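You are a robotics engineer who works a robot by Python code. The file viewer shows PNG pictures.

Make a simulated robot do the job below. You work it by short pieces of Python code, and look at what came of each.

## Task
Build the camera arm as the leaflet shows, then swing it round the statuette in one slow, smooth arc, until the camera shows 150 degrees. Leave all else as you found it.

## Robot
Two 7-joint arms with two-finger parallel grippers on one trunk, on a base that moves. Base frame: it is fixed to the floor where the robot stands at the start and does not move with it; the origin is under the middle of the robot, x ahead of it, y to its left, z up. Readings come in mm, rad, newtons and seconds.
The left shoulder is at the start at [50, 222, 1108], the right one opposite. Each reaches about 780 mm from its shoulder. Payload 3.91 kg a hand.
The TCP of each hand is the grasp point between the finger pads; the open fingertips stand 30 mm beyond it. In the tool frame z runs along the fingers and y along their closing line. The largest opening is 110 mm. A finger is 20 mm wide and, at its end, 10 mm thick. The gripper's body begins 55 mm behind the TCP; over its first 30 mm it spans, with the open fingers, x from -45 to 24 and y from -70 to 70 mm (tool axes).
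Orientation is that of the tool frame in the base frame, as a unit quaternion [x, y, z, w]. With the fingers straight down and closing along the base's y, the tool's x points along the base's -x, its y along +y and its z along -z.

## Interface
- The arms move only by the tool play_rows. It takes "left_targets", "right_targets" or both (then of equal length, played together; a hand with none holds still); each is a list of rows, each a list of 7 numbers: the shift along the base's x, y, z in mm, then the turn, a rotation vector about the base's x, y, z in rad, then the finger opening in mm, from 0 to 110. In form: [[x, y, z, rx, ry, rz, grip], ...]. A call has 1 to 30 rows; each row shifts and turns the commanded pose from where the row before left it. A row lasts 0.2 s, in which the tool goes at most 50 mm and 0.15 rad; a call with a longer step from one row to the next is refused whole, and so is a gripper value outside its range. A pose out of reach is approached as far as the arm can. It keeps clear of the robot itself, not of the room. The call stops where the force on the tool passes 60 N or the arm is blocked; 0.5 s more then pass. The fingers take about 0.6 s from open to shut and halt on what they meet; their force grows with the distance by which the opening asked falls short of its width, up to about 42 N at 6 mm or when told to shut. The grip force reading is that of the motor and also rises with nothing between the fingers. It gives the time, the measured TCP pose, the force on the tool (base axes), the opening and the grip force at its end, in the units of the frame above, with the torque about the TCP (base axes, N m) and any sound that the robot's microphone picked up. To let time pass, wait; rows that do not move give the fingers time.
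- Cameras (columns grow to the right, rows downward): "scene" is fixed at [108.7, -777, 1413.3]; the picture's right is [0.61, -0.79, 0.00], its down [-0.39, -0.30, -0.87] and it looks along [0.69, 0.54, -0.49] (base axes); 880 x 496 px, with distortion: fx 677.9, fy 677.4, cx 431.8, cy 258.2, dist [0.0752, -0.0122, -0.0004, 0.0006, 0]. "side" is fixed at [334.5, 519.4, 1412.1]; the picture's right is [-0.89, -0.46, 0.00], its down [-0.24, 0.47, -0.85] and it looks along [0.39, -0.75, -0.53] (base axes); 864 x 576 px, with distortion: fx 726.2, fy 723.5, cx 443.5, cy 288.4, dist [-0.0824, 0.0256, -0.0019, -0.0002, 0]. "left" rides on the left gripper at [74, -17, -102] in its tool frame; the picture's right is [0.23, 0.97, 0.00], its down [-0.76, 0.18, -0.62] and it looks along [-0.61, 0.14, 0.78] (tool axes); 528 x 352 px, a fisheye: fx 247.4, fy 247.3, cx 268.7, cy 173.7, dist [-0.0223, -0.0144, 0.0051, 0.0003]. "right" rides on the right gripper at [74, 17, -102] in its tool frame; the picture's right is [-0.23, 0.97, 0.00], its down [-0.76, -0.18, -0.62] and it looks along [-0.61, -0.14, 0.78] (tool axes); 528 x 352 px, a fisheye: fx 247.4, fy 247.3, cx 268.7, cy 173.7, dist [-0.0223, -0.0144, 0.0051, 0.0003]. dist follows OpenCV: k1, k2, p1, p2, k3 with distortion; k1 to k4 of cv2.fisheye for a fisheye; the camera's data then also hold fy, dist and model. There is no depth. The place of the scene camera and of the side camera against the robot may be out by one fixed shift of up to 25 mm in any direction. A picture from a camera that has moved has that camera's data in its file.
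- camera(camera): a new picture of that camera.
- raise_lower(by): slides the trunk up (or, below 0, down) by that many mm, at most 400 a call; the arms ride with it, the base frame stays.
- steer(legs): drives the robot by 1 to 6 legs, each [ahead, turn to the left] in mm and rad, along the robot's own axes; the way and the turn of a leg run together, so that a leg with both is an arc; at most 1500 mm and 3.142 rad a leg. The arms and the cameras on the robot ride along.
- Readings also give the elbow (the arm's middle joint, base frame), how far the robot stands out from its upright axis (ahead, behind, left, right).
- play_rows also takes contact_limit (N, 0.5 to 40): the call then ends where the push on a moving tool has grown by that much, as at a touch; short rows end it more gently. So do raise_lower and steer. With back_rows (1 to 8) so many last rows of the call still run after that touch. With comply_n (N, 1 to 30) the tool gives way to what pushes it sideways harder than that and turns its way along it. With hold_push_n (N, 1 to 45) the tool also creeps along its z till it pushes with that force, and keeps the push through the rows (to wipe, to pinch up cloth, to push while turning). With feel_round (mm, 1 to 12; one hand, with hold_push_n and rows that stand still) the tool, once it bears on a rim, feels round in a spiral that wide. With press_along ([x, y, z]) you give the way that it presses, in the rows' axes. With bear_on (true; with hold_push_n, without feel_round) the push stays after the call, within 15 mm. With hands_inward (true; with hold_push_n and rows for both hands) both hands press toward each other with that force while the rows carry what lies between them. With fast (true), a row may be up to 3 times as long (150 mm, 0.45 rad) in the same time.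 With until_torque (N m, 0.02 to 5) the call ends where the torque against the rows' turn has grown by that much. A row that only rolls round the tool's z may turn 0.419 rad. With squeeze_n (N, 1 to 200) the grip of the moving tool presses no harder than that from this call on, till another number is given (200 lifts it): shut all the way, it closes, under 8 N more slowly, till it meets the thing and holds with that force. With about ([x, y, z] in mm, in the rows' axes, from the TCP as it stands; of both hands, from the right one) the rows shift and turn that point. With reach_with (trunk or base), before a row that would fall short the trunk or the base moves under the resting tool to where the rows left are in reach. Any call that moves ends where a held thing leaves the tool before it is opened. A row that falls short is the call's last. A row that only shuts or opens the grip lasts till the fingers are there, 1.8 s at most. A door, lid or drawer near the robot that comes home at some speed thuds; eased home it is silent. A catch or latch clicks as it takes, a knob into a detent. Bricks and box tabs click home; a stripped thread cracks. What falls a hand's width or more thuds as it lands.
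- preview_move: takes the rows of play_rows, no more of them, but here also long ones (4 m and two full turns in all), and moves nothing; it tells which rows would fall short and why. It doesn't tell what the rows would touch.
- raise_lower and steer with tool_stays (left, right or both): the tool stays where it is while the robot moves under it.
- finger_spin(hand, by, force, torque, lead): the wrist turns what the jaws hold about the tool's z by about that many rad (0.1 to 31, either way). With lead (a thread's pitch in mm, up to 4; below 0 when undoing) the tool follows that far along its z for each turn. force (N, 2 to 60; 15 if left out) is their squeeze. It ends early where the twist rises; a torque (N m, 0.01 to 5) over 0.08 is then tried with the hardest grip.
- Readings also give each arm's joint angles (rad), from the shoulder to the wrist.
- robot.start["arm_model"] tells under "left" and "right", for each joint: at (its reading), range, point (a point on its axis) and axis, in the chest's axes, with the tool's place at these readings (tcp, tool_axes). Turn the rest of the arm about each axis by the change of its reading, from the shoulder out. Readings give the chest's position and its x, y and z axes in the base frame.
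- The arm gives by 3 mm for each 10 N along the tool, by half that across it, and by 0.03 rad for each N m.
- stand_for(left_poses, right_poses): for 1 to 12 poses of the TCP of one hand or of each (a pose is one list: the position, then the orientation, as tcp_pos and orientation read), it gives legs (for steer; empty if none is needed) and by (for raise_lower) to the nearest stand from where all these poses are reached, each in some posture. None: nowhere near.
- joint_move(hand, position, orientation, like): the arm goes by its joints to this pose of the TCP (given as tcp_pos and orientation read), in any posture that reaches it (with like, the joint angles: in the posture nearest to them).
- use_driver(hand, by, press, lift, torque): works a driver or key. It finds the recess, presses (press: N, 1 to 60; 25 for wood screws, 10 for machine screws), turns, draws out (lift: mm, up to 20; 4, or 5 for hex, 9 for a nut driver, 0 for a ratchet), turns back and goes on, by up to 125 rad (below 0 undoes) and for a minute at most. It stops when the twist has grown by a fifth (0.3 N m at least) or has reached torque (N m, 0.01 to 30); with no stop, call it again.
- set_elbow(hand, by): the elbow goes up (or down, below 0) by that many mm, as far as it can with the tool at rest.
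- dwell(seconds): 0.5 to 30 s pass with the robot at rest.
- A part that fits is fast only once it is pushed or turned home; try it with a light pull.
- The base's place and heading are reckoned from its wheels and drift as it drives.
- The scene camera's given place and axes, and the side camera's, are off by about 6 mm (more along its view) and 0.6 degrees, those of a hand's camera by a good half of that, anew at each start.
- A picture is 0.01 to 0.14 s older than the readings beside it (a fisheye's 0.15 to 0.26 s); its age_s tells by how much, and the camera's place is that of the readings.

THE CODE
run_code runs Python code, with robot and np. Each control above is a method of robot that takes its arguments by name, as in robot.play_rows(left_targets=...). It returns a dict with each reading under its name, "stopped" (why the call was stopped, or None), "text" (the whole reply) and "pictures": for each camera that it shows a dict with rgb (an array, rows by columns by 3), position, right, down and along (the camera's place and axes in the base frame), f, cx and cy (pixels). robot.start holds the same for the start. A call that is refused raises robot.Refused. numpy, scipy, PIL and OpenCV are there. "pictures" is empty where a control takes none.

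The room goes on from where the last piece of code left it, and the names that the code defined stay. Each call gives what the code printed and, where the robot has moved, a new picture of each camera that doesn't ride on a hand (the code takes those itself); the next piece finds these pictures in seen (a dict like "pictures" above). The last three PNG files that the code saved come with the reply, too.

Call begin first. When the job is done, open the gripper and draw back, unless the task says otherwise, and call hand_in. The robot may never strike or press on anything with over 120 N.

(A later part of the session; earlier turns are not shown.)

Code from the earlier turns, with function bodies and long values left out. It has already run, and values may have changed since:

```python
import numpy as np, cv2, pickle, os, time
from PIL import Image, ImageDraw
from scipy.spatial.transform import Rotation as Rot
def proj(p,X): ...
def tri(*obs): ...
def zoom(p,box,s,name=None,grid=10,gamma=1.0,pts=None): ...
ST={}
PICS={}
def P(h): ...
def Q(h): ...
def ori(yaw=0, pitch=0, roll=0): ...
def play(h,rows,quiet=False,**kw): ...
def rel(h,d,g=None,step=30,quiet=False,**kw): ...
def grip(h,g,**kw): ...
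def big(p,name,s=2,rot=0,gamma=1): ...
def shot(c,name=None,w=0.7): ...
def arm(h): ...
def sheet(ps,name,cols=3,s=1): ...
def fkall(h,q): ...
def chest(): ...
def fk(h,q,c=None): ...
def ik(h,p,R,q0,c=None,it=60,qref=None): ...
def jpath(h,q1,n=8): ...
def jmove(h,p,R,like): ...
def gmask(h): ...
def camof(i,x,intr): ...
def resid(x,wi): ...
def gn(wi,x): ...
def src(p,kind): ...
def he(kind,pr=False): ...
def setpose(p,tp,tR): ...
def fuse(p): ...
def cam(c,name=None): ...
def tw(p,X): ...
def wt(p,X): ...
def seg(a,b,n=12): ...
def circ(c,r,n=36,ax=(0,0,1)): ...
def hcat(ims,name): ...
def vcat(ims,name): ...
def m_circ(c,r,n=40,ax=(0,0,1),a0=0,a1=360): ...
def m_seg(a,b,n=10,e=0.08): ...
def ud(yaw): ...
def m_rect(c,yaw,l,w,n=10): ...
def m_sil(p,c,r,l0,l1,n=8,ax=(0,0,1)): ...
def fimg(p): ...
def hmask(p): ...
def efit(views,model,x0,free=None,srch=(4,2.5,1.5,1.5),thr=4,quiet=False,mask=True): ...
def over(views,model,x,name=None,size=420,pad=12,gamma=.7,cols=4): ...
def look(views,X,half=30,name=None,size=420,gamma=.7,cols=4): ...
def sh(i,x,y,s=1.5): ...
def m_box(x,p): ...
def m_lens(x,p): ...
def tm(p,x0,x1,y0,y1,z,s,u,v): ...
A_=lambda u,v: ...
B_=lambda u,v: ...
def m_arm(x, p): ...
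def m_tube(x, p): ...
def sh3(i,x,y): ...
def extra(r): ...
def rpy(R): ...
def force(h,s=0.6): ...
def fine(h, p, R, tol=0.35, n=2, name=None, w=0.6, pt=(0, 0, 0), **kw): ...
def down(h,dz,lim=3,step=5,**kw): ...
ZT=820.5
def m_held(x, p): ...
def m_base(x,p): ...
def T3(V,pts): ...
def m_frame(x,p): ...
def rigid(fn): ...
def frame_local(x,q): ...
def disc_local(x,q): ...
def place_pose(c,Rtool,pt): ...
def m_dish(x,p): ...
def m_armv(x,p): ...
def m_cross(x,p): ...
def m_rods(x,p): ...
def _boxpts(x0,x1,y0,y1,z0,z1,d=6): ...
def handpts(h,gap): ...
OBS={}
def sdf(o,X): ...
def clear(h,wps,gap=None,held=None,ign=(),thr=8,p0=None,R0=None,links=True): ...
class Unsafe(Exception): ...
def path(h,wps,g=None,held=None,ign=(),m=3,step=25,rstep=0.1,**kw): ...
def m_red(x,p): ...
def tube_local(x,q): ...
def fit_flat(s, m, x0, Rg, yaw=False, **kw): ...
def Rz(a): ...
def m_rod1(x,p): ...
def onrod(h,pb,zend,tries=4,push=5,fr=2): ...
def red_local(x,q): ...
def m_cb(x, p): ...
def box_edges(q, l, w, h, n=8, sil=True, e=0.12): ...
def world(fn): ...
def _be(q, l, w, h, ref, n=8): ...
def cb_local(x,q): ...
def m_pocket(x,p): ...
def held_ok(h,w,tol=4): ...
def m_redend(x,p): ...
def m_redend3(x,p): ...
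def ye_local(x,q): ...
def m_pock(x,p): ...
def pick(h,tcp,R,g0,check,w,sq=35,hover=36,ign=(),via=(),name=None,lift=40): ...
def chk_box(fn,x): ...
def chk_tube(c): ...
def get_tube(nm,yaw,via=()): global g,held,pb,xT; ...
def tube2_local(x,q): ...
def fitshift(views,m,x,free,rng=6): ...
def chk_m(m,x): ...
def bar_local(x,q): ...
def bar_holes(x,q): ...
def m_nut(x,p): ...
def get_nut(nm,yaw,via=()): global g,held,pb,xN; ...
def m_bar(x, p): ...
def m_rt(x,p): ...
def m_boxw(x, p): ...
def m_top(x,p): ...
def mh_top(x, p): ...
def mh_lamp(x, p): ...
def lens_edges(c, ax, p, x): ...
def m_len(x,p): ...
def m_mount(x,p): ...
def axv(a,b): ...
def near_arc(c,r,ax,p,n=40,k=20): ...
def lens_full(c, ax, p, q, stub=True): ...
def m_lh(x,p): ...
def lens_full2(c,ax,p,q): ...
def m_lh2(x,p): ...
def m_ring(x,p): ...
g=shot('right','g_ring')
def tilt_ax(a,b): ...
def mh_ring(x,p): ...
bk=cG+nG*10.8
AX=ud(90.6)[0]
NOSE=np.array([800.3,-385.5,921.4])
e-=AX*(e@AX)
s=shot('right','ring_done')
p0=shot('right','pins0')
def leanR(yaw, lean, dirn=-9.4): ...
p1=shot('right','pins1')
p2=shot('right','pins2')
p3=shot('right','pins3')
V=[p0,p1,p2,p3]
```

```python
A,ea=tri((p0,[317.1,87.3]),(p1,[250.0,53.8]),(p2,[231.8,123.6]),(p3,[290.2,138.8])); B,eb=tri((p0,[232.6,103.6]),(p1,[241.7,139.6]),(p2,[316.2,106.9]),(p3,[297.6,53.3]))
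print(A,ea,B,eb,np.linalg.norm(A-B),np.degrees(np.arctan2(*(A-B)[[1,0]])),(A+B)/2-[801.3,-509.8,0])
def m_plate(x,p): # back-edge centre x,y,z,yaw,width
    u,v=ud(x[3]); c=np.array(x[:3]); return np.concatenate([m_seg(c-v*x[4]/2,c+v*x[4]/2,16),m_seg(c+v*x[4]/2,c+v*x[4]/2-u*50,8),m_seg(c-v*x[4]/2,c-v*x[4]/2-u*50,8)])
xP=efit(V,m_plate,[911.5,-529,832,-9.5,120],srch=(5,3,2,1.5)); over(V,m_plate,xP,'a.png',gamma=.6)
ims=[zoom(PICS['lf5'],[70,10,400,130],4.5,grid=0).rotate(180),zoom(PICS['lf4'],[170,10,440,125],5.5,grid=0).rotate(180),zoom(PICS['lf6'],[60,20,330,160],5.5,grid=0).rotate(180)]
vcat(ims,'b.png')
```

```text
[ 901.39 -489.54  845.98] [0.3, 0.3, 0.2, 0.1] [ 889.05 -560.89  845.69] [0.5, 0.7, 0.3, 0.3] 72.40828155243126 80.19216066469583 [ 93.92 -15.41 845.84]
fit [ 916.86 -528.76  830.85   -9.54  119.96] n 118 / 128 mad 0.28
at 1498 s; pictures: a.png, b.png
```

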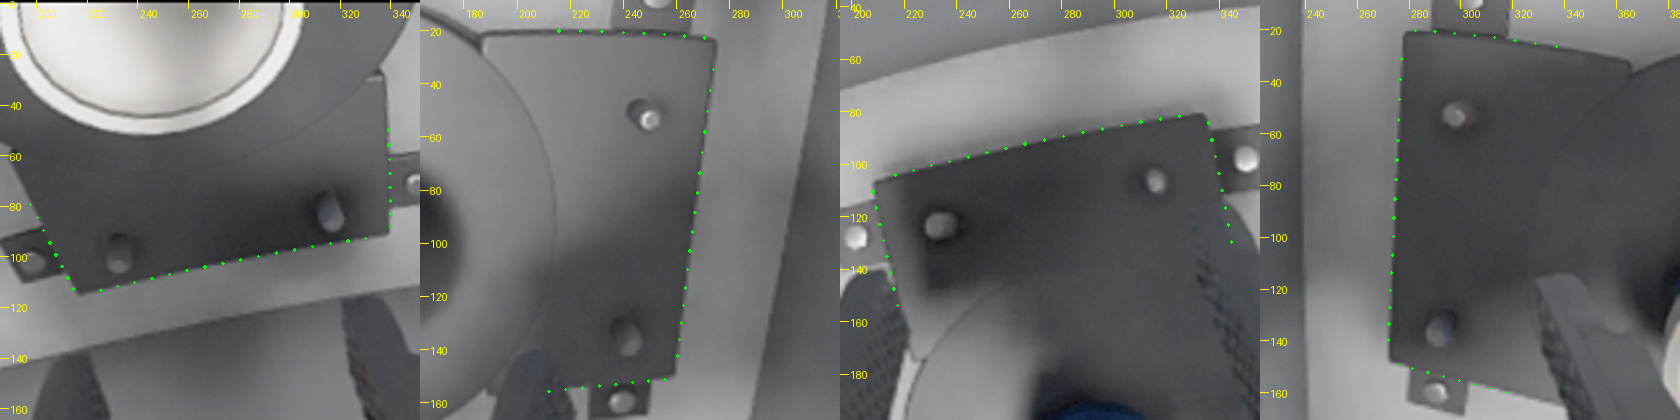

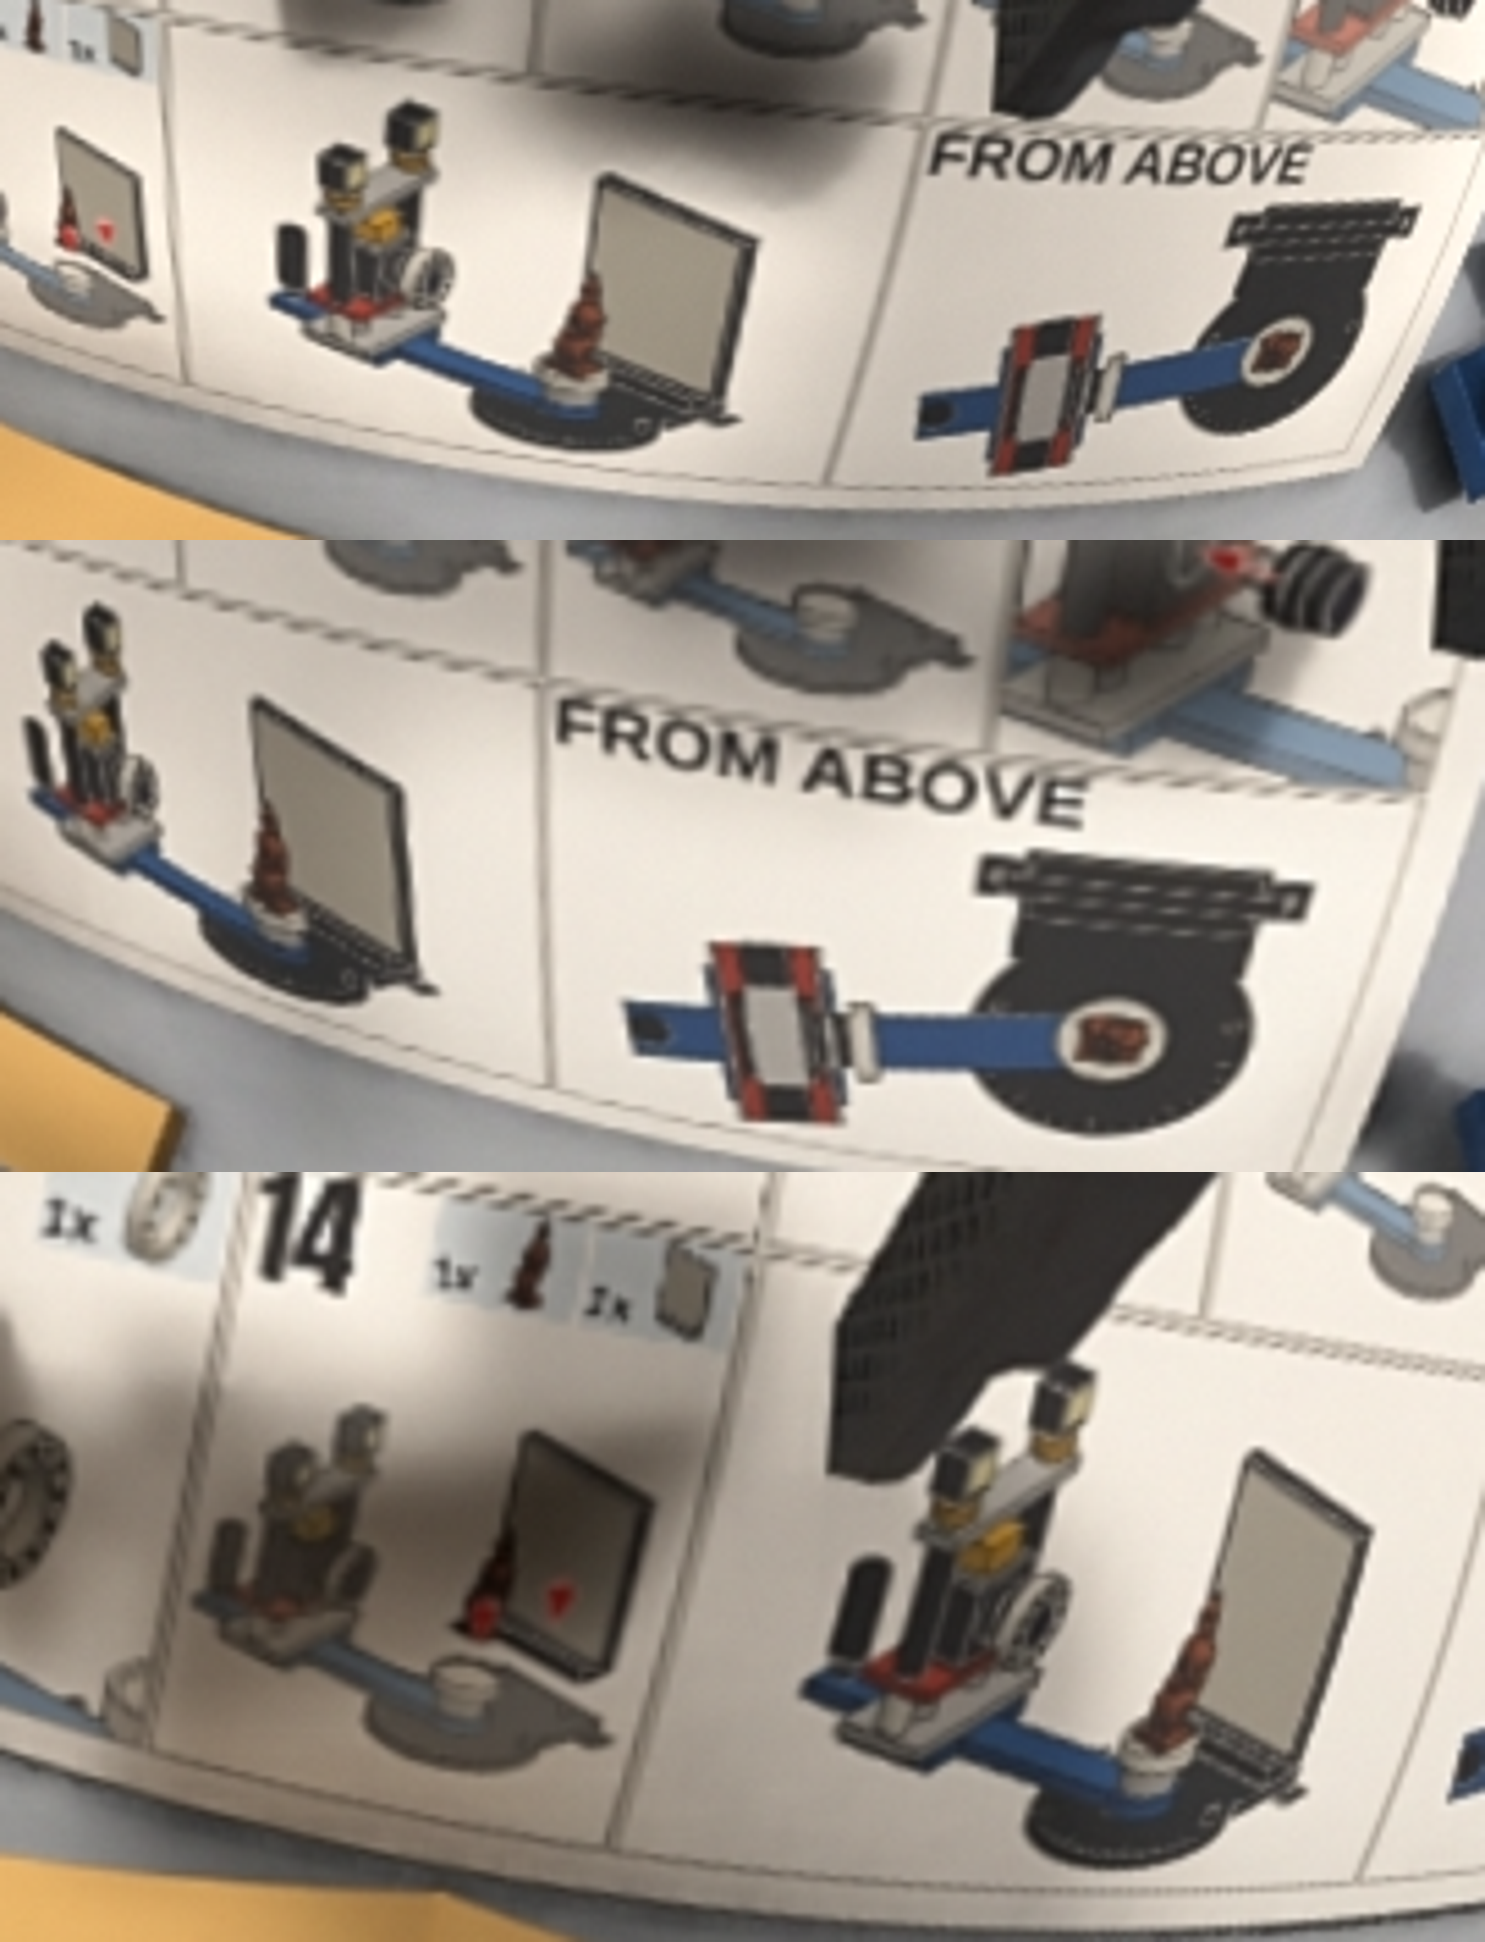

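```python
PA,PB=A.copy(),B.copy(); PC=(A+B)/2; SY=-9.55
path('right',[(np.array([860,-520,960.]),leanR(-200,20)),(np.array([830,-515,965.]),leanR(-110,8)),(np.array([801.3,-509.8,950.]),ori(-60,0))],g=60)
d0=shot('right','dish0')
def m_dish(x,p): return np.r_[m_circ(x[:3],x[3],48),m_circ(x[:3],x[4],40)]
xD=efit([d0,p0],m_dish,[801.3,-509.8,884.5,29,25],srch=(3,2,1.5)); over([d0,p0],m_dish,xD,'b.png',gamma=1)
grip('right',4,quiet=True,squeeze_n=200)
s=fine('right',[xD[0],xD[1],920],ori(-60,0),n=1)
r=down('right',16,lim=3,step=1.5); s=shot('right'); print(s['T'],s['T'][2]-29.9)
r=play('right',[[0,0,0,0,0,0,4]]*8,hold_push_n=15); s=shot('right'); print(s['T'],s['T'][2]-29.9)
rel('right',[0,0,50],step=10)
```

```text
right at [ 798.7 -509.3  949.2] [  0.23  -0.4  -59.75] elbow [540.3, -641.0, 1140.6] chest z 1209.7
fit [ 801.66 -509.15  883.98   29.28   25.56] n 130 / 176 mad 0.16
fine err [ 0.13  0.76 -0.84] [-0.13  0.04  0.03]
   >> stopped in row 9 (right hand): the force on the tool changed by as much as was asked; the commanded pose now lies on the row's line, as far along as the tool got
right p [ 801.5 -509.5  911.1] rpy [  0.14   0.21 -60.  ] F [0.1, -1.6, 0.2] T [0.01, 0.04, -0.01] gap 4.2 gf 0.0 t 1511.8 STOP stopped in row 9 (right hand): the force on the tool changed by as much as was asked; the commanded pose now lies on the row's line, as far along as the tool got
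[ 801.65 -509.74  910.89] 880.9946580786648
right p [ 801.5 -509.6  910.9] rpy [  0.2    0.11 -60.  ] F [-3.7, -1.6, 15.1] T [-0.03, 0.14, 0.0] gap 4.3 gf 0.2 t 1514.3 
[ 802.22 -509.75  911.14] 881.2400443779725
right p [ 801.1 -509.5  952.5] rpy [  0.1    0.06 -60.  ] F [0.8, -0.2, -0.8] T [0.02, -0.03, 0.05] gap 4.2 gf 0.1 t 1516.4
at 1516 s; pictures: scene, side, b.png
```

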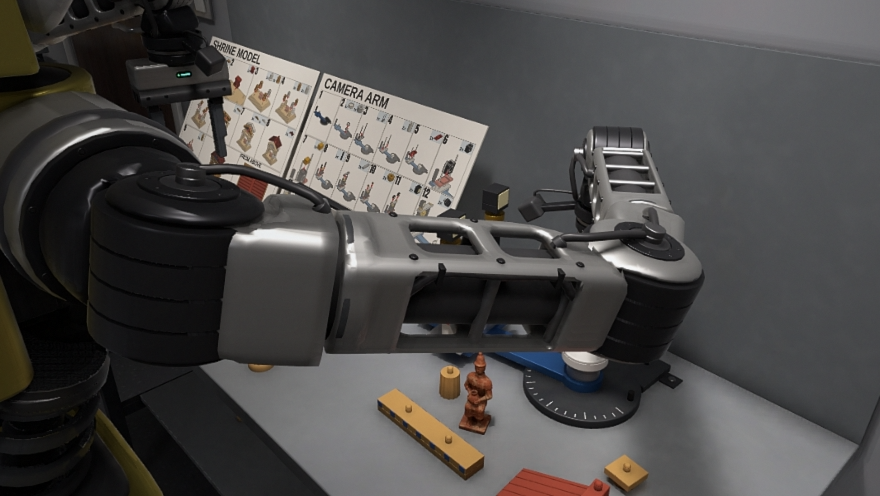

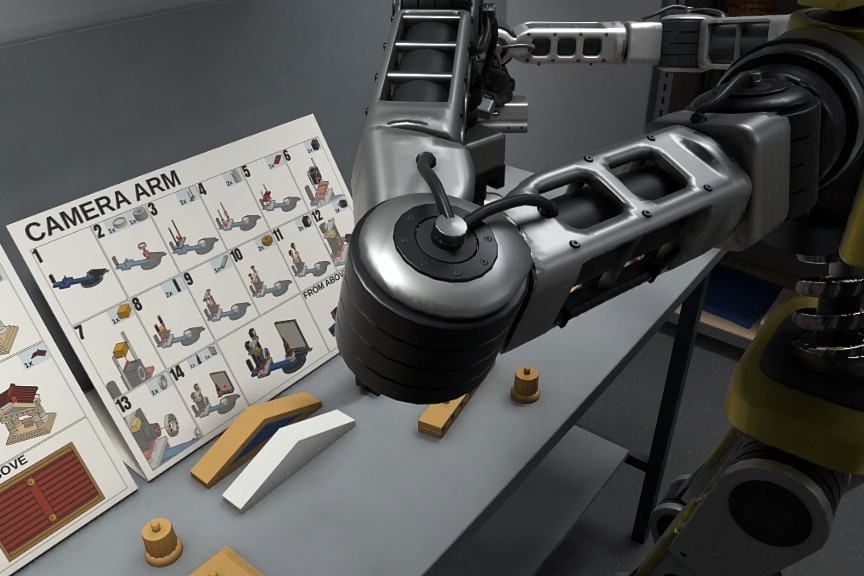

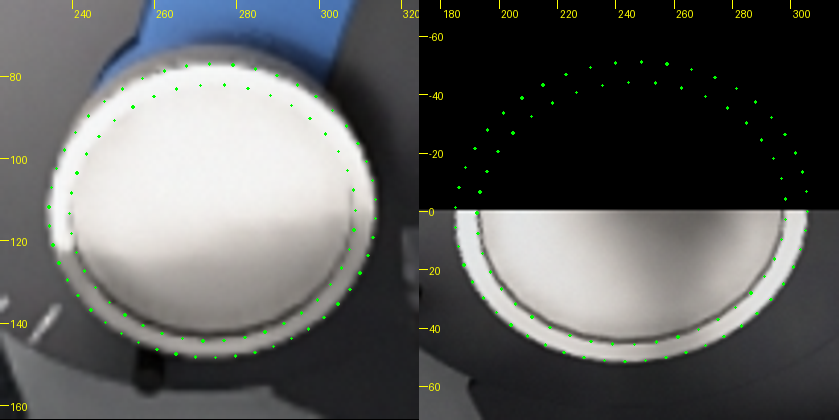

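```python
grip('right',70,quiet=True)
path('right',[(np.array([740,-480,1000.]),ori(-50,0)),(np.array([690,-436,985.]),ori(-10,0))],g=70)
t0=shot('right','st0')
path('right',[(np.array([655,-436,975.]),ori(-10,35))],g=70)
t1=shot('right','st1')
path('right',[(np.array([660,-470,975.]),ori(80,30,180))],g=70)
t2=shot('right','st2')
path('right',[(np.array([668,-425,970.]),ori(-95,25))],g=70)
t3=shot('right','st3'); arm('right')
look([t0,t1,t2,t3],[668,-436,868],62,'a.png',size=560,gamma=.6,cols=2)
```

```text
right at [ 689.  -434.9  986.9] [-0.1  -0.12 -9.87] elbow [519.6, -666.0, 1152.5] chest z 1211.1
right at [ 653.4 -435.1  974. ] [ -0.1  -35.06  -9.95] elbow [476.3, -698.9, 1133.3] chest z 1211.1
right at [ 660.1 -471.7  974.1] [   0.01   30.2  -100.25] elbow [410.5, -730.7, 1118.2] chest z 1211.1
right at [ 669.  -421.9  970. ] [  0.   -24.94 -94.9 ] elbow [567.6, -606.6, 1176.4] chest z 1210.9
right q [1.468, 0.401, -1.677, 1.803, -1.801, 1.873, -0.246] elbow [567.1, -608.5, 1179.4] chest [292.9, -237.9, 1210.9] base [295.0, -241.6, -0.166]
at 1531 s; pictures: scene, side, a.png
```

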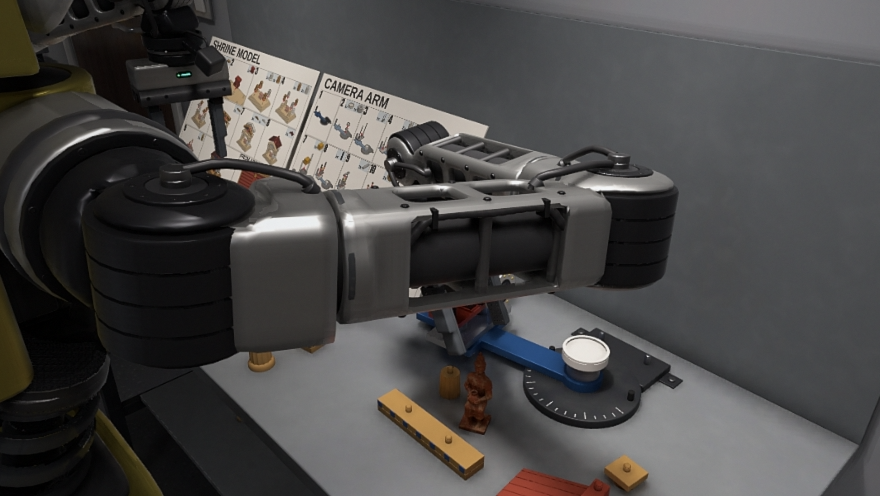

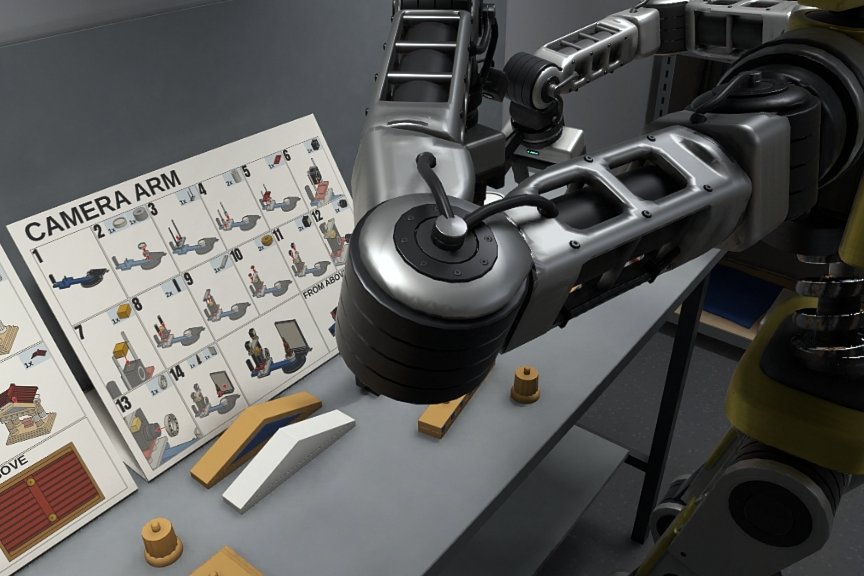

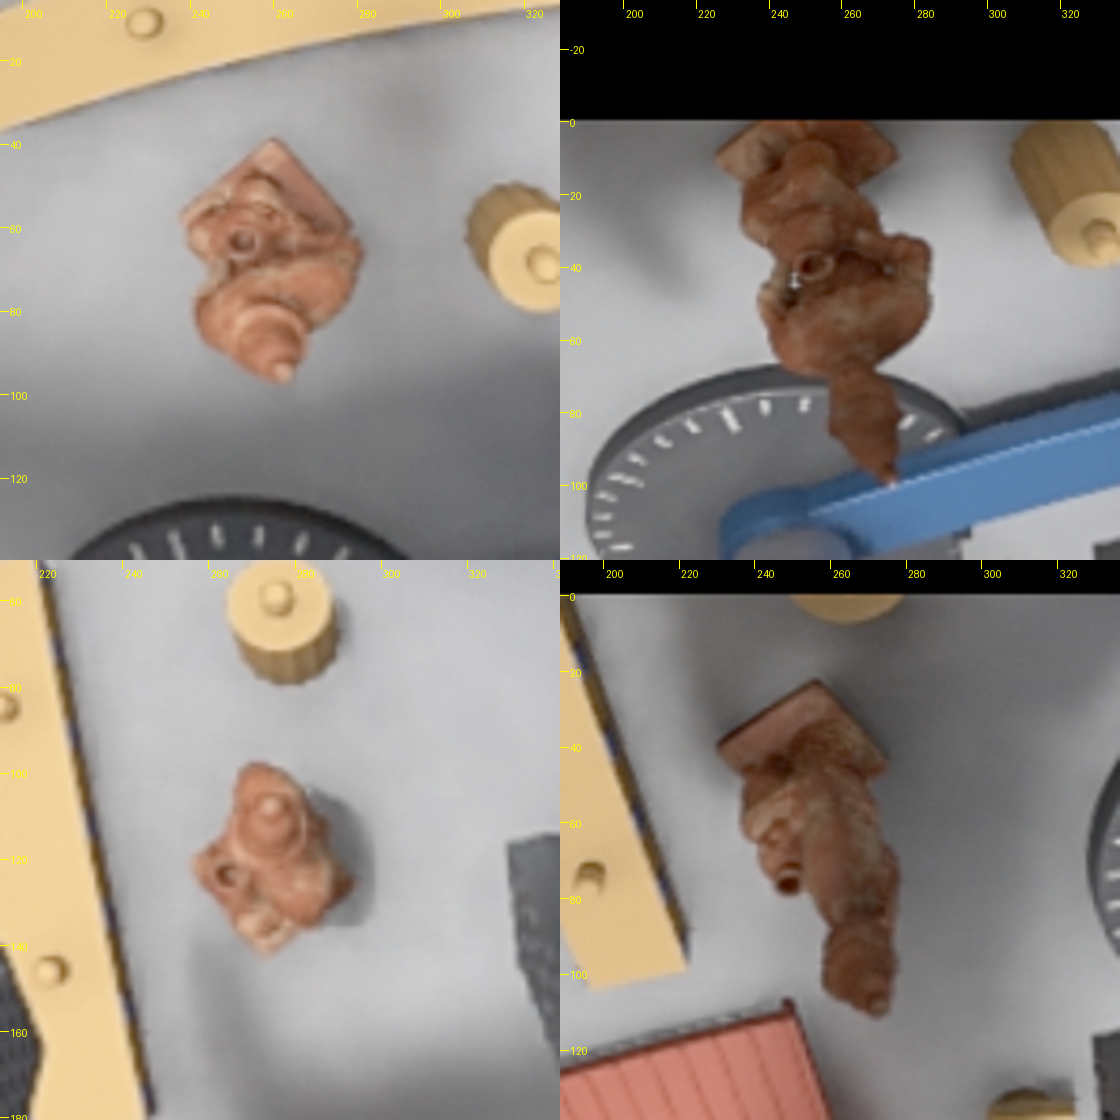

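```python
K1,e1=tri((t0,[259.8,38.3]),(t3,[229.9,39.3]),(t2,[256,120.3])); K2,e2=tri((t0,[237.2,57.2]),(t1,[224.8,9.2]),(t2,[273.6,142.2])); K3,e3=tri((t1,[275.6,9.3]),(t3,[256.6,22.3])); K4,e4=tri((t2,[293.5,125.2]),(t3,[275.2,45.5]))
print(K1,e1,K2,e2,K3,e3,K4,e4)
print('head',tri((t0,[262.2,94.5]),(t1,[273,97.5]),(t2,[274.6,107.3]),(t3,[272.3,107.5])))
print('vase',tri((t0,[252.3,63.3]),(t1,[252.3,39.6]),(t2,[264.2,123.5]),(t3,[248.8,76])))
print(np.linalg.norm(K2-K1),np.linalg.norm(K3-K1),np.degrees(np.arctan2(*(K3-K1)[[1,0]])),np.degrees(np.arctan2(*(K2-K1)[[1,0]])),(K2+K3)/2,(K1+K4)/2)
print(t2['position'])
```

```text
[ 641.91 -427.42  822.4 ] [0.7, 0.2, 0.6] [ 651.35 -457.82  822.15] [0.7, 0.3, 0.5] [ 671.43 -417.89  823.57] [0.1, 0.1] [ 679.68 -447.71  826.17] [0.4, 0.4]
head (array([ 671.13, -434.56,  919.31]), [0.7, 0.4, 0.2, 0.6])
vase (array([ 655.06, -438.39,  874.13]), [0.5, 0.6, 0.4, 0.4])
31.827530687144186 31.03811854221759 17.897583988454056 -72.75278237946469 [ 661.39 -437.85  822.86] [ 660.8  -437.56  824.29]
[ 678.24 -459.86 1099.59]
at 1531 s; pictures: none, as the robot has not moved
```

```python
SC=np.array([661.2,-437.7,ZT]); SYAW=17.5
def smask(p):
    f=cv2.GaussianBlur(p['rgb'].astype(np.float32),(0,0),0.6)+1; r,g_,b=f[...,0],f[...,1],f[...,2]
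    m=((r>1.17*b)&(r>1.12*g_)).astype(np.uint8); m=cv2.morphologyEx(m,cv2.MORPH_CLOSE,np.ones((3,3),np.uint8)); return m
u,v=ud(SYAW); gx,gy,gz=np.meshgrid(np.arange(-24,28,.75),np.arange(-26,26,.75),np.arange(0.5,106,1.),indexing='ij')
X=SC+gx.ravel()[:,None]*u+gy.ravel()[:,None]*v+gz.ravel()[:,None]*[0,0,1]
cnt=np.zeros(len(X),int); VS=[t0,t1,t2,t3]+[PICS[k] for k in('rg0','nutN_h','nutF_1','ho_r0','lm_1')]
for p in VS:
    q=proj(p,X).round().astype(int); ins=(q[:,0]>=0)&(q[:,1]>=0)&(q[:,0]<528)&(q[:,1]<352); qq=np.clip(q,0,[527,351])
    cnt+=(ins&(hmask(p)[qq[:,1],qq[:,0]]>0)&(smask(p)[qq[:,1],qq[:,0]]==0))
occ=(cnt<=0).reshape(gx.shape)
for z in range(2,104,4):
    o=occ[:,:,z]
    if o.any(): 
        a,b=gx[:,:,0][o],gy[:,:,0][o]; print(z,'u',a.min(),a.max(),'v',b.min(),b.max(),'u at vmin %.1f vmax %.1f'%(a[b<b.min()+1.6].mean(),a[b>b.max()-1.6].mean()))
ims=[Image.fromarray((occ.any(ax).T[::-1]*255).astype(np.uint8)).convert('RGB').resize((70*6,106*8),Image.NEAREST) for ax in(0,1)]
sc=seen['scene']; ims.append(zoom(sc,[450,340,505,440],8.4,gamma=.6)); hcat(ims,'a.png')
```

```text
2 u -17.25 16.5 v -17.0 16.75 u at vmin -1.2 vmax -1.2
6 u -17.25 16.5 v -17.0 16.75 u at vmin -0.7 vmax -1.1
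10 u -17.25 15.75 v -17.75 16.0 u at vmin 0.1 vmax -0.5
14 u -16.5 15.75 v -17.75 15.25 u at vmin 0.3 vmax -0.4
18 u -15.75 15.75 v -17.75 15.25 u at vmin 1.7 vmax -1.1
22 u -15.75 16.5 v -17.75 13.75 u at vmin 3.2 vmax -2.2
26 u -15.0 17.25 v -17.75 14.5 u at vmin 5.5 vmax -3.1
30 u -15.0 18.0 v -17.75 14.5 u at vmin 7.2 vmax -1.2
34 u -14.25 18.0 v -17.0 13.0 u at vmin 8.4 vmax -0.5
38 u -14.25 18.0 v -15.5 13.75 u at vmin 5.7 vmax 2.1
42 u -13.5 18.0 v -17.0 16.75 u at vmin 2.2 vmax 10.6
46 u -12.0 17.25 v -18.5 18.25 u at vmin 0.9 vmax 10.5
50 u -9.75 17.25 v -18.5 17.5 u at vmin 2.3 vmax 10.3
54 u -9.0 18.0 v -18.5 16.75 u at vmin 4.2 vmax 10.1
58 u -6.0 17.25 v -18.5 16.0 u at vmin 4.5 vmax 10.0
62 u -4.5 17.25 v -17.75 15.25 u at vmin 5.1 vmax 9.6
66 u -2.25 16.5 v -16.25 14.5 u at vmin 5.8 vmax 9.6
70 u 0.0 15.0 v -12.5 12.25 u at vmin 5.0 vmax 8.2
74 u 1.5 14.25 v -11.0 10.75 u at vmin 9.1 vmax 6.2
78 u 0.0 14.25 v -10.25 5.5 u at vmin 8.8 vmax 7.7
82 u 0.0 14.25 v -10.25 7.0 u at vmin 7.7 vmax 7.4
86 u 0.75 13.5 v -8.75 7.0 u at vmin 7.0 vmax 7.1
90 u 0.75 12.75 v -7.25 5.5 u at vmin 7.6 vmax 6.6
94 u 3.0 12.0 v -5.0 4.75 u at vmin 8.6 vmax 8.1
98 u 8.25 12.0 v -2.0 2.5 u at vmin 10.7 vmax 9.3
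at 1531 s; pictures: a.png
```

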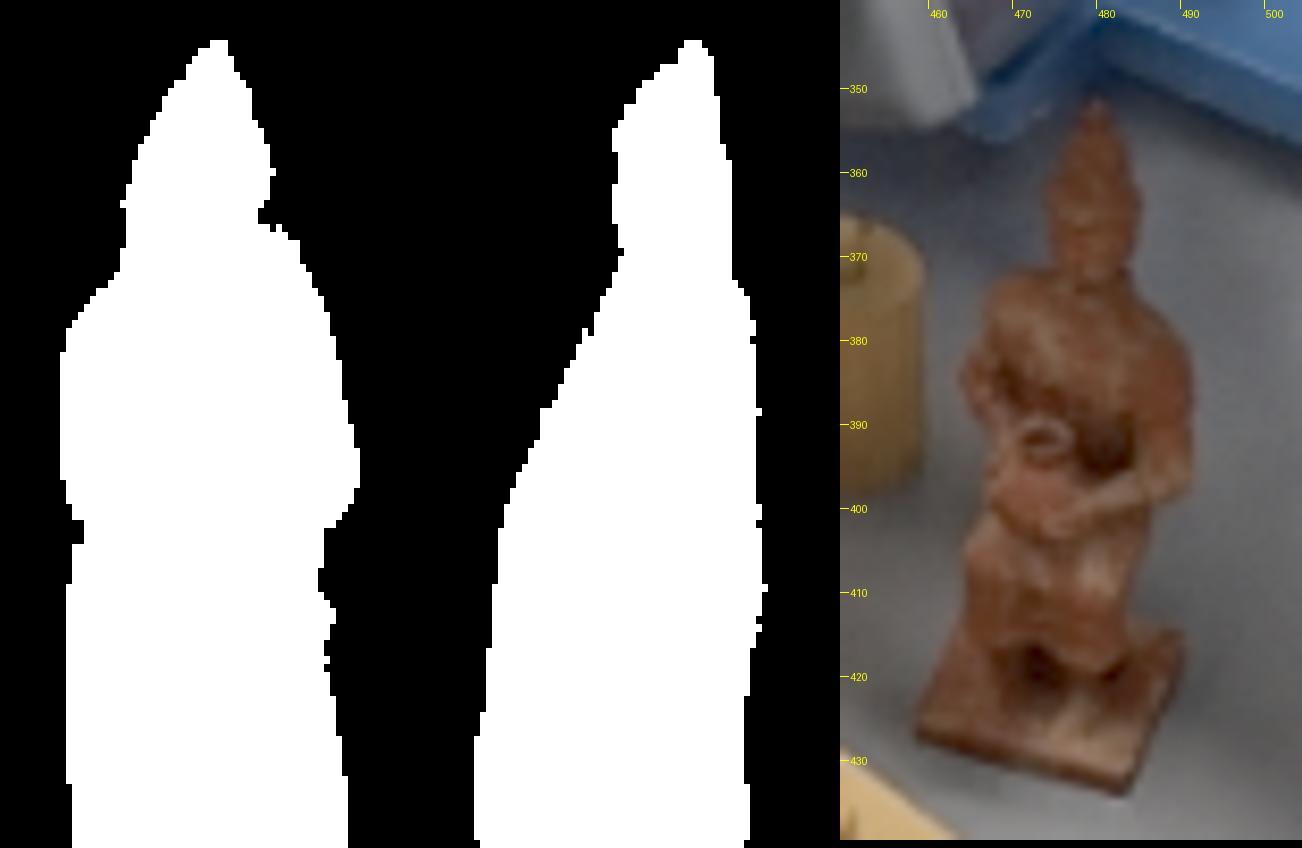

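```python
OBS.pop('statue',None)
R=ori(SYAW,0); tcp=SC+u*6+v*(-0.3)+[0,0,62]; print(tcp)
path('right',[(np.array([668,-430,985.]),ori(-40,5)),(tcp+[0,0,85],R)],g=56)
s=fine('right',tcp+[0,0,75],R,n=1)
def m_pl(x,p): # plinth front edge and front parts of the sides
    uu,vv=ud(x[3]); c=np.array(x[:3]); f0=c-uu*15.5
    return np.concatenate([m_seg(f0-vv*15.7,f0+vv*15.7,12),m_seg(f0-vv*15.7,f0-vv*15.7+uu*10,5),m_seg(f0+vv*15.7,f0+vv*15.7+uu*10,5)])
xS=efit([s,t0],m_pl,[*SC[:2],822.5,SYAW],free=[0,1,3],srch=(3,2,1.5))
r=down('right',s['T'][2]-tcp[2],lim=3,step=4,quiet=True); s=shot('right','st_pre'); print(s['T'],r['stopped']); arm('right')
y=efit([s],m_pl,xS,free=[0,1,3],srch=(3,2,1.5)); over([s],m_pl,y,'a.png',size=700,pad=40,gamma=.6)
```

```text
[ 667.01 -436.18  882.5 ]
right at [ 666.4 -436.9  965.5] [-0.11  0.02 17.61] elbow [511.0, -682.3, 1199.9] chest z 1210.8
fine err [ 0.47 -1.33  0.12] [0.11 0.03 0.03]
fit [ 660.09 -436.83  822.5    17.48] n 44 / 44 mad 0.29
[ 666.89 -436.21  882.56] None
right q [1.386, 0.651, -1.806, 1.838, -1.815, 1.281, -2.37] elbow [518.4, -667.7, 1159.6] chest [292.9, -237.7, 1210.8] base [295.0, -241.6, -0.166]
fit [ 660.31 -437.09  822.5    17.16] n 18 / 22 mad 0.16
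at 1543 s; pictures: scene, side, a.png
```

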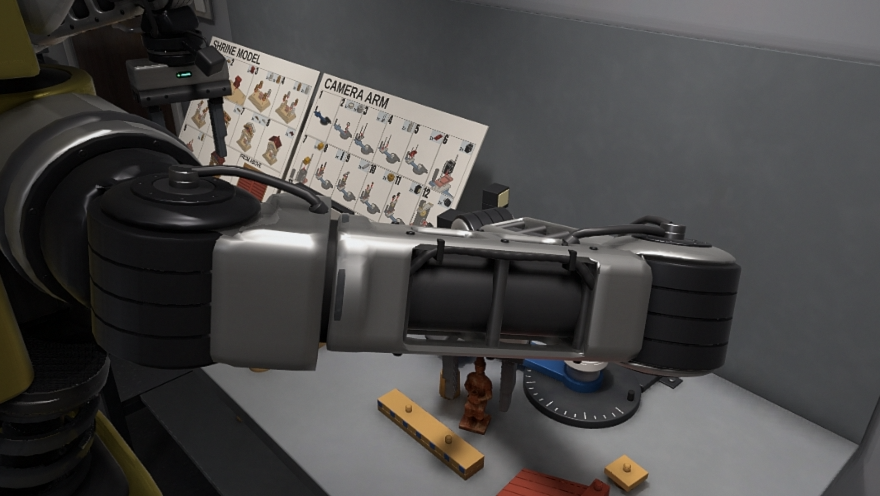

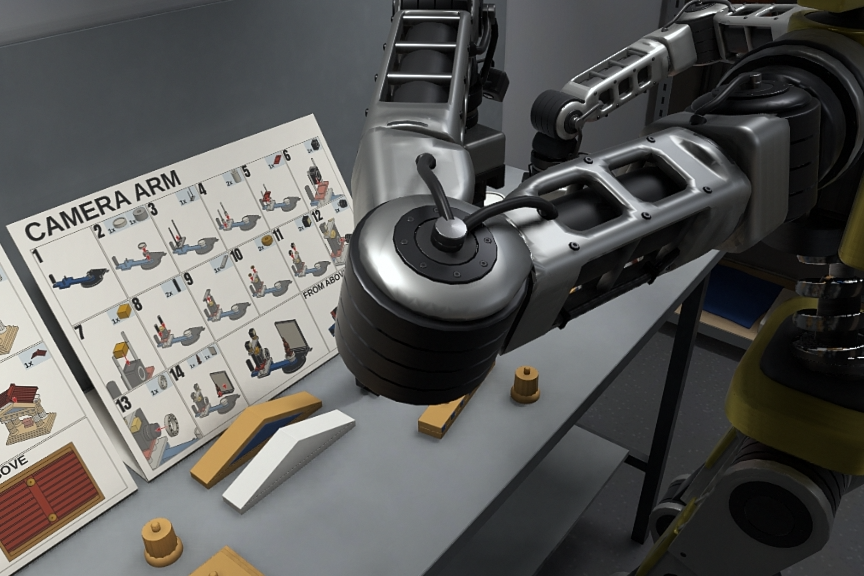

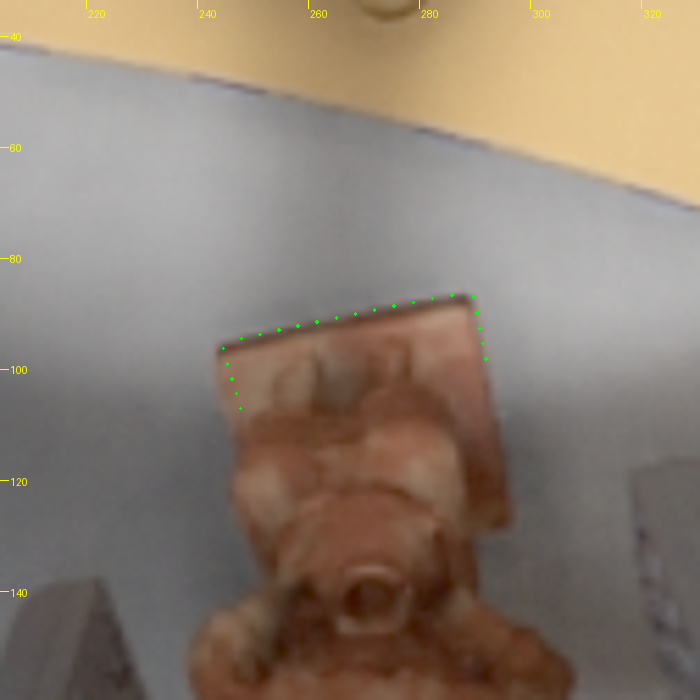

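```python
pre=s
grip('right',0,squeeze_n=6); s1=shot('right','st_g1')
y1=efit([s1],m_pl,y,free=[0,1,3],srch=(4,3,2,1.5))
held_ok('right',35,tol=7)
grip('right',0,squeeze_n=18); g=shot('right','st_g2')
y2=efit([g],m_pl,y1,free=[0,1,3],srch=(3,2,1.5))
hcat([zoom(p,[200,60,340,250],3.6,gamma=.6) for p in(pre,s1,g)],'a.png')
```

```text
right p [ 665.8 -437.   881.9] rpy [-0.23  0.03 17.49] F [-0.5, -0.7, 0.1] T [-0.02, 0.0, 0.02] gap 37.8 gf 5.4 t 1544.9 
fit [ 660.3  -437.15  822.5    17.08] n 19 / 22 mad 0.17
Traceback (most recent call last):
  File "code167", line 4, in <module>
    held_ok('right',35,tol=7)
    ~~~~~~~^^^^^^^^^^^^^^^^^^
  File "code84", line 4, in held_ok
    if not (w-tol<gap<w+2): raise Unsafe(f'gap {gap}, expected about {w}')
                            ^^^^^^^^^^^^^^^^^^^^^^^^^^^^^^^^^^^^^^^^^^^^^^
Unsafe: gap 37.8, expected about 35
at 1546 s; pictures: scene, side
```

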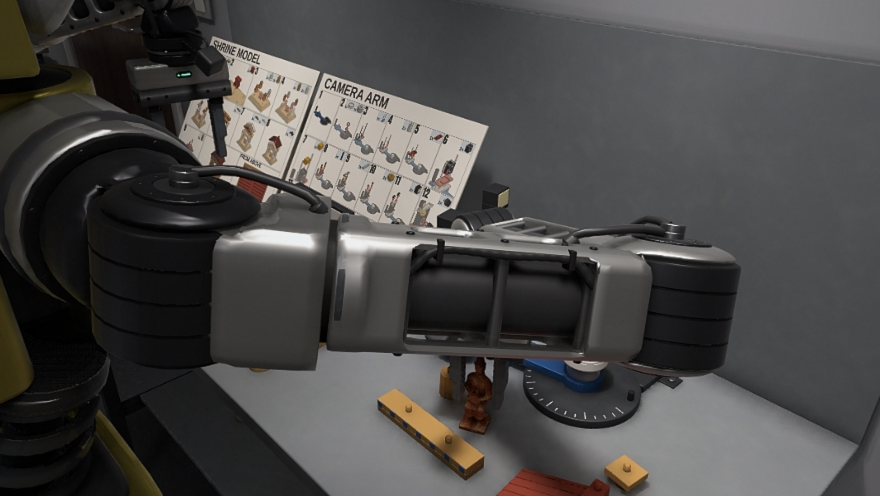

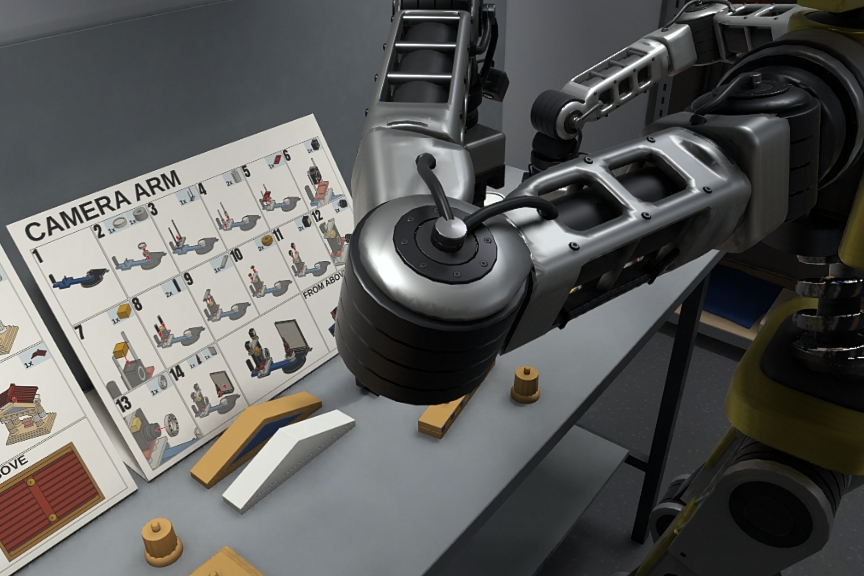

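```python
print(s1['gap'])
grip('right',0,squeeze_n=18); g=shot('right','st_g2'); print(g['gap'])
y2=efit([g],m_pl,y1,free=[0,1,3],srch=(3,2,1.5))
hcat([zoom(p,[200,60,340,250],3.6,gamma=.6) for p in(pre,s1,g)],'a.png')
```

```text
37.8
right p [ 665.8 -437.   881.9] rpy [-0.23  0.03 17.49] F [0.3, -0.4, -0.3] T [0.01, 0.01, 0.02] gap 36.8 gf 14.3 t 1546.1 
36.8
fit [ 660.31 -437.15  822.5    17.06] n 19 / 22 mad 0.17
at 1547 s; pictures: scene, side, a.png
```

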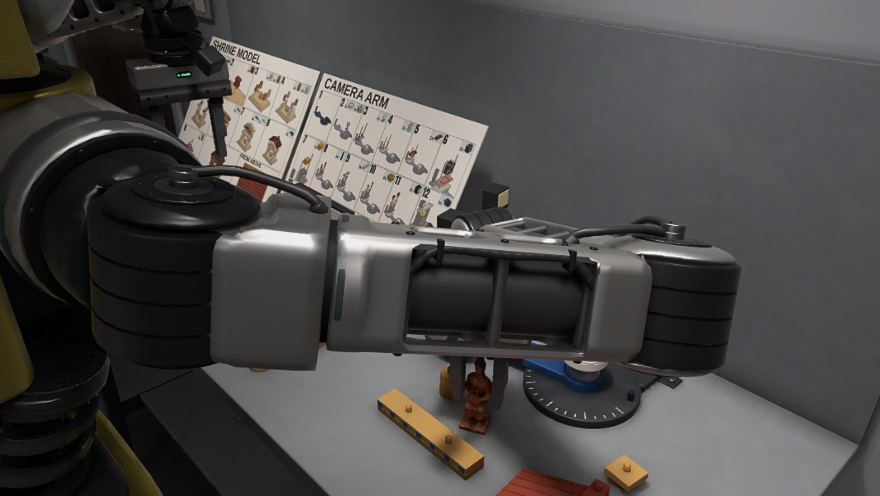

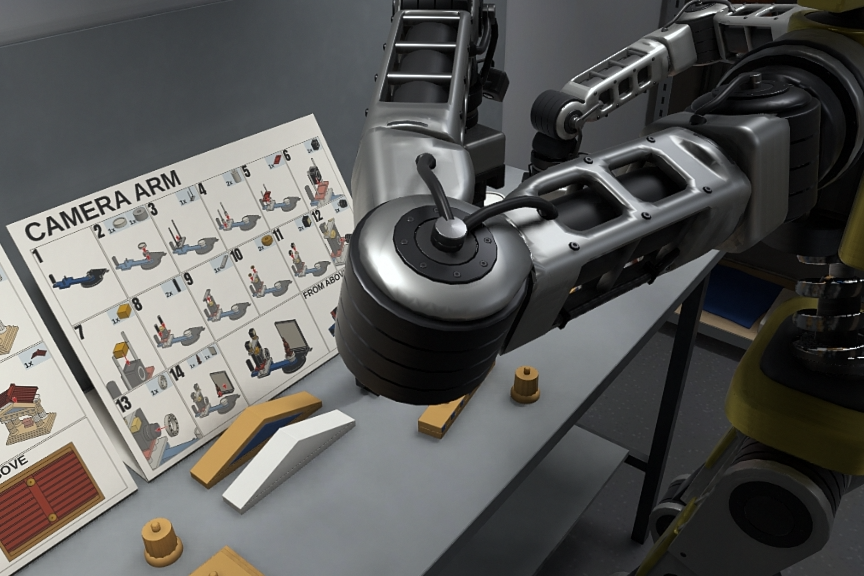

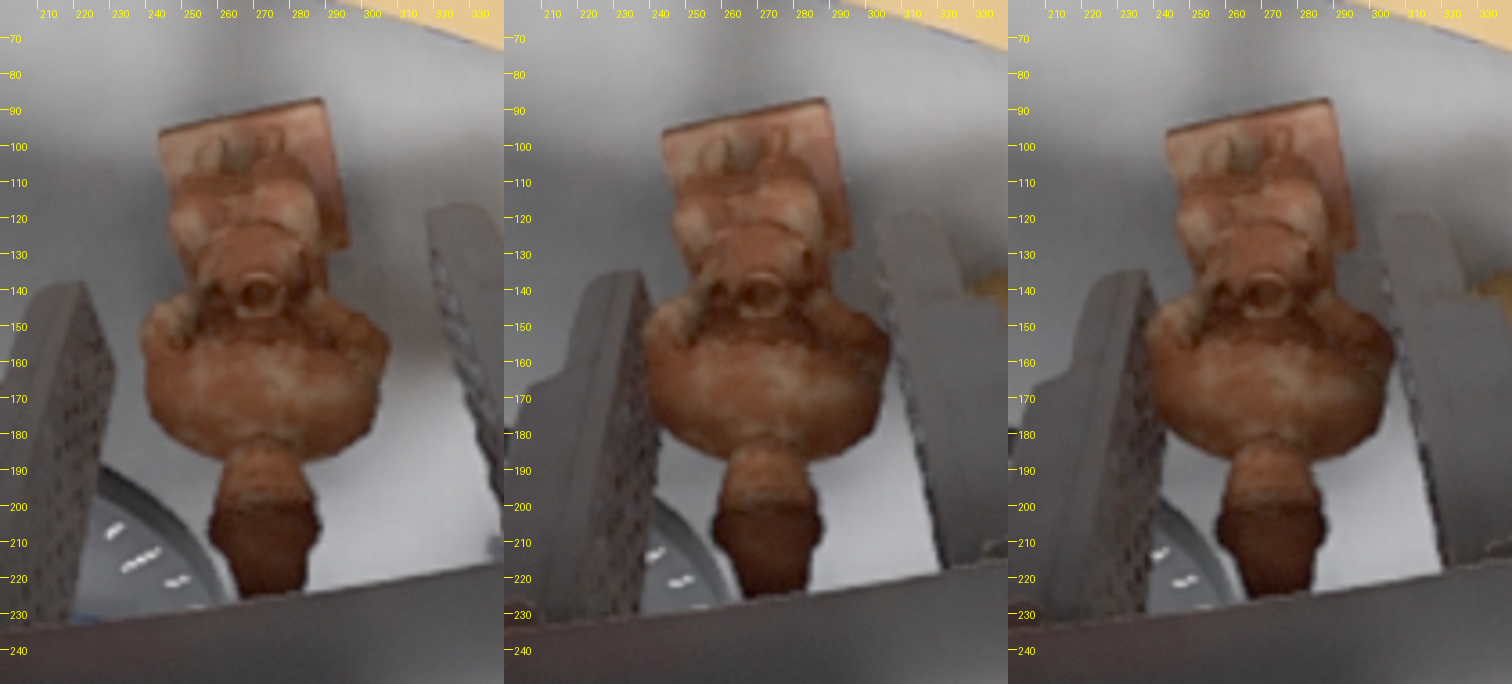

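```python
pb=wt(g,[660.9,-437.3,ZT]); print(pb)
rel('right',[0,0,20],step=4,quiet=True); s=shot('right','st_h'); held_ok('right',37); print(force('right',1))
def mh_pl(x,p):
    M=m_pl(x,None); Mt=np.c_[wt(g,M[:,:3]),g['R'].inv().apply(M[:,3:])]; return np.c_[tw(p,Mt[:,:3]),p['R'].apply(Mt[:,3:])]
y3=efit([s],mh_pl,y2,free=[0,1,3],srch=(4,3,2,1.5))
if np.abs(y3-y2).max()>1.5: big(s,'a.png'); raise Unsafe('swung')
held=np.array([[*(pb-[0,0,z]),22] for z in(22,45,70)])
Rs=Rot.from_euler('z',SY-17.2,degrees=True)*g['R']; DC=np.array([801.6,-509.6,881.0])
path('right',[(P('right')+[0,0,70],Q('right')),(place_pose(DC+[0,0,30],Rs,pb),Rs)],held=held,step=15,rstep=0.06)
s=fine('right',DC+[0,0,12],Rs,pt=pb,n=2,name='st_over'); print(tw(s,pb))
y3=efit([s],mh_pl,y2,free=[0,1,3],srch=(4,3,2,1.5)); yd=efit([s],m_dish,xD,free=[0,1],srch=(3,2,1.5)); over([s],m_dish,yd,'a.png',size=700,pad=30)
```

```text
[ 6.08  0.93 62.05]
(array([-0.4,  0.2, -0.2]), array([0.  , 0.01, 0.03]))
fit [ 661.79 -436.76  822.5    16.73] n 19 / 22 mad 0.25
right at [ 806.7 -512.   973.2] [ 0.1   0.12 -9.29] elbow [552.6, -641.3, 1197.1] chest z 1211.2
fine err [ 0.4   0.13 -0.32] [ 0.39 -0.01  0.11]
[ 801.2  -510.14  893.31]
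fit [ 660.45 -437.3   822.5    17.06] n 18 / 22 mad 0.13
fit [ 801.57 -509.05  883.98   29.28   25.56] n 82 / 88 mad 0.27
at 1556 s; pictures: scene, side, a.png
```

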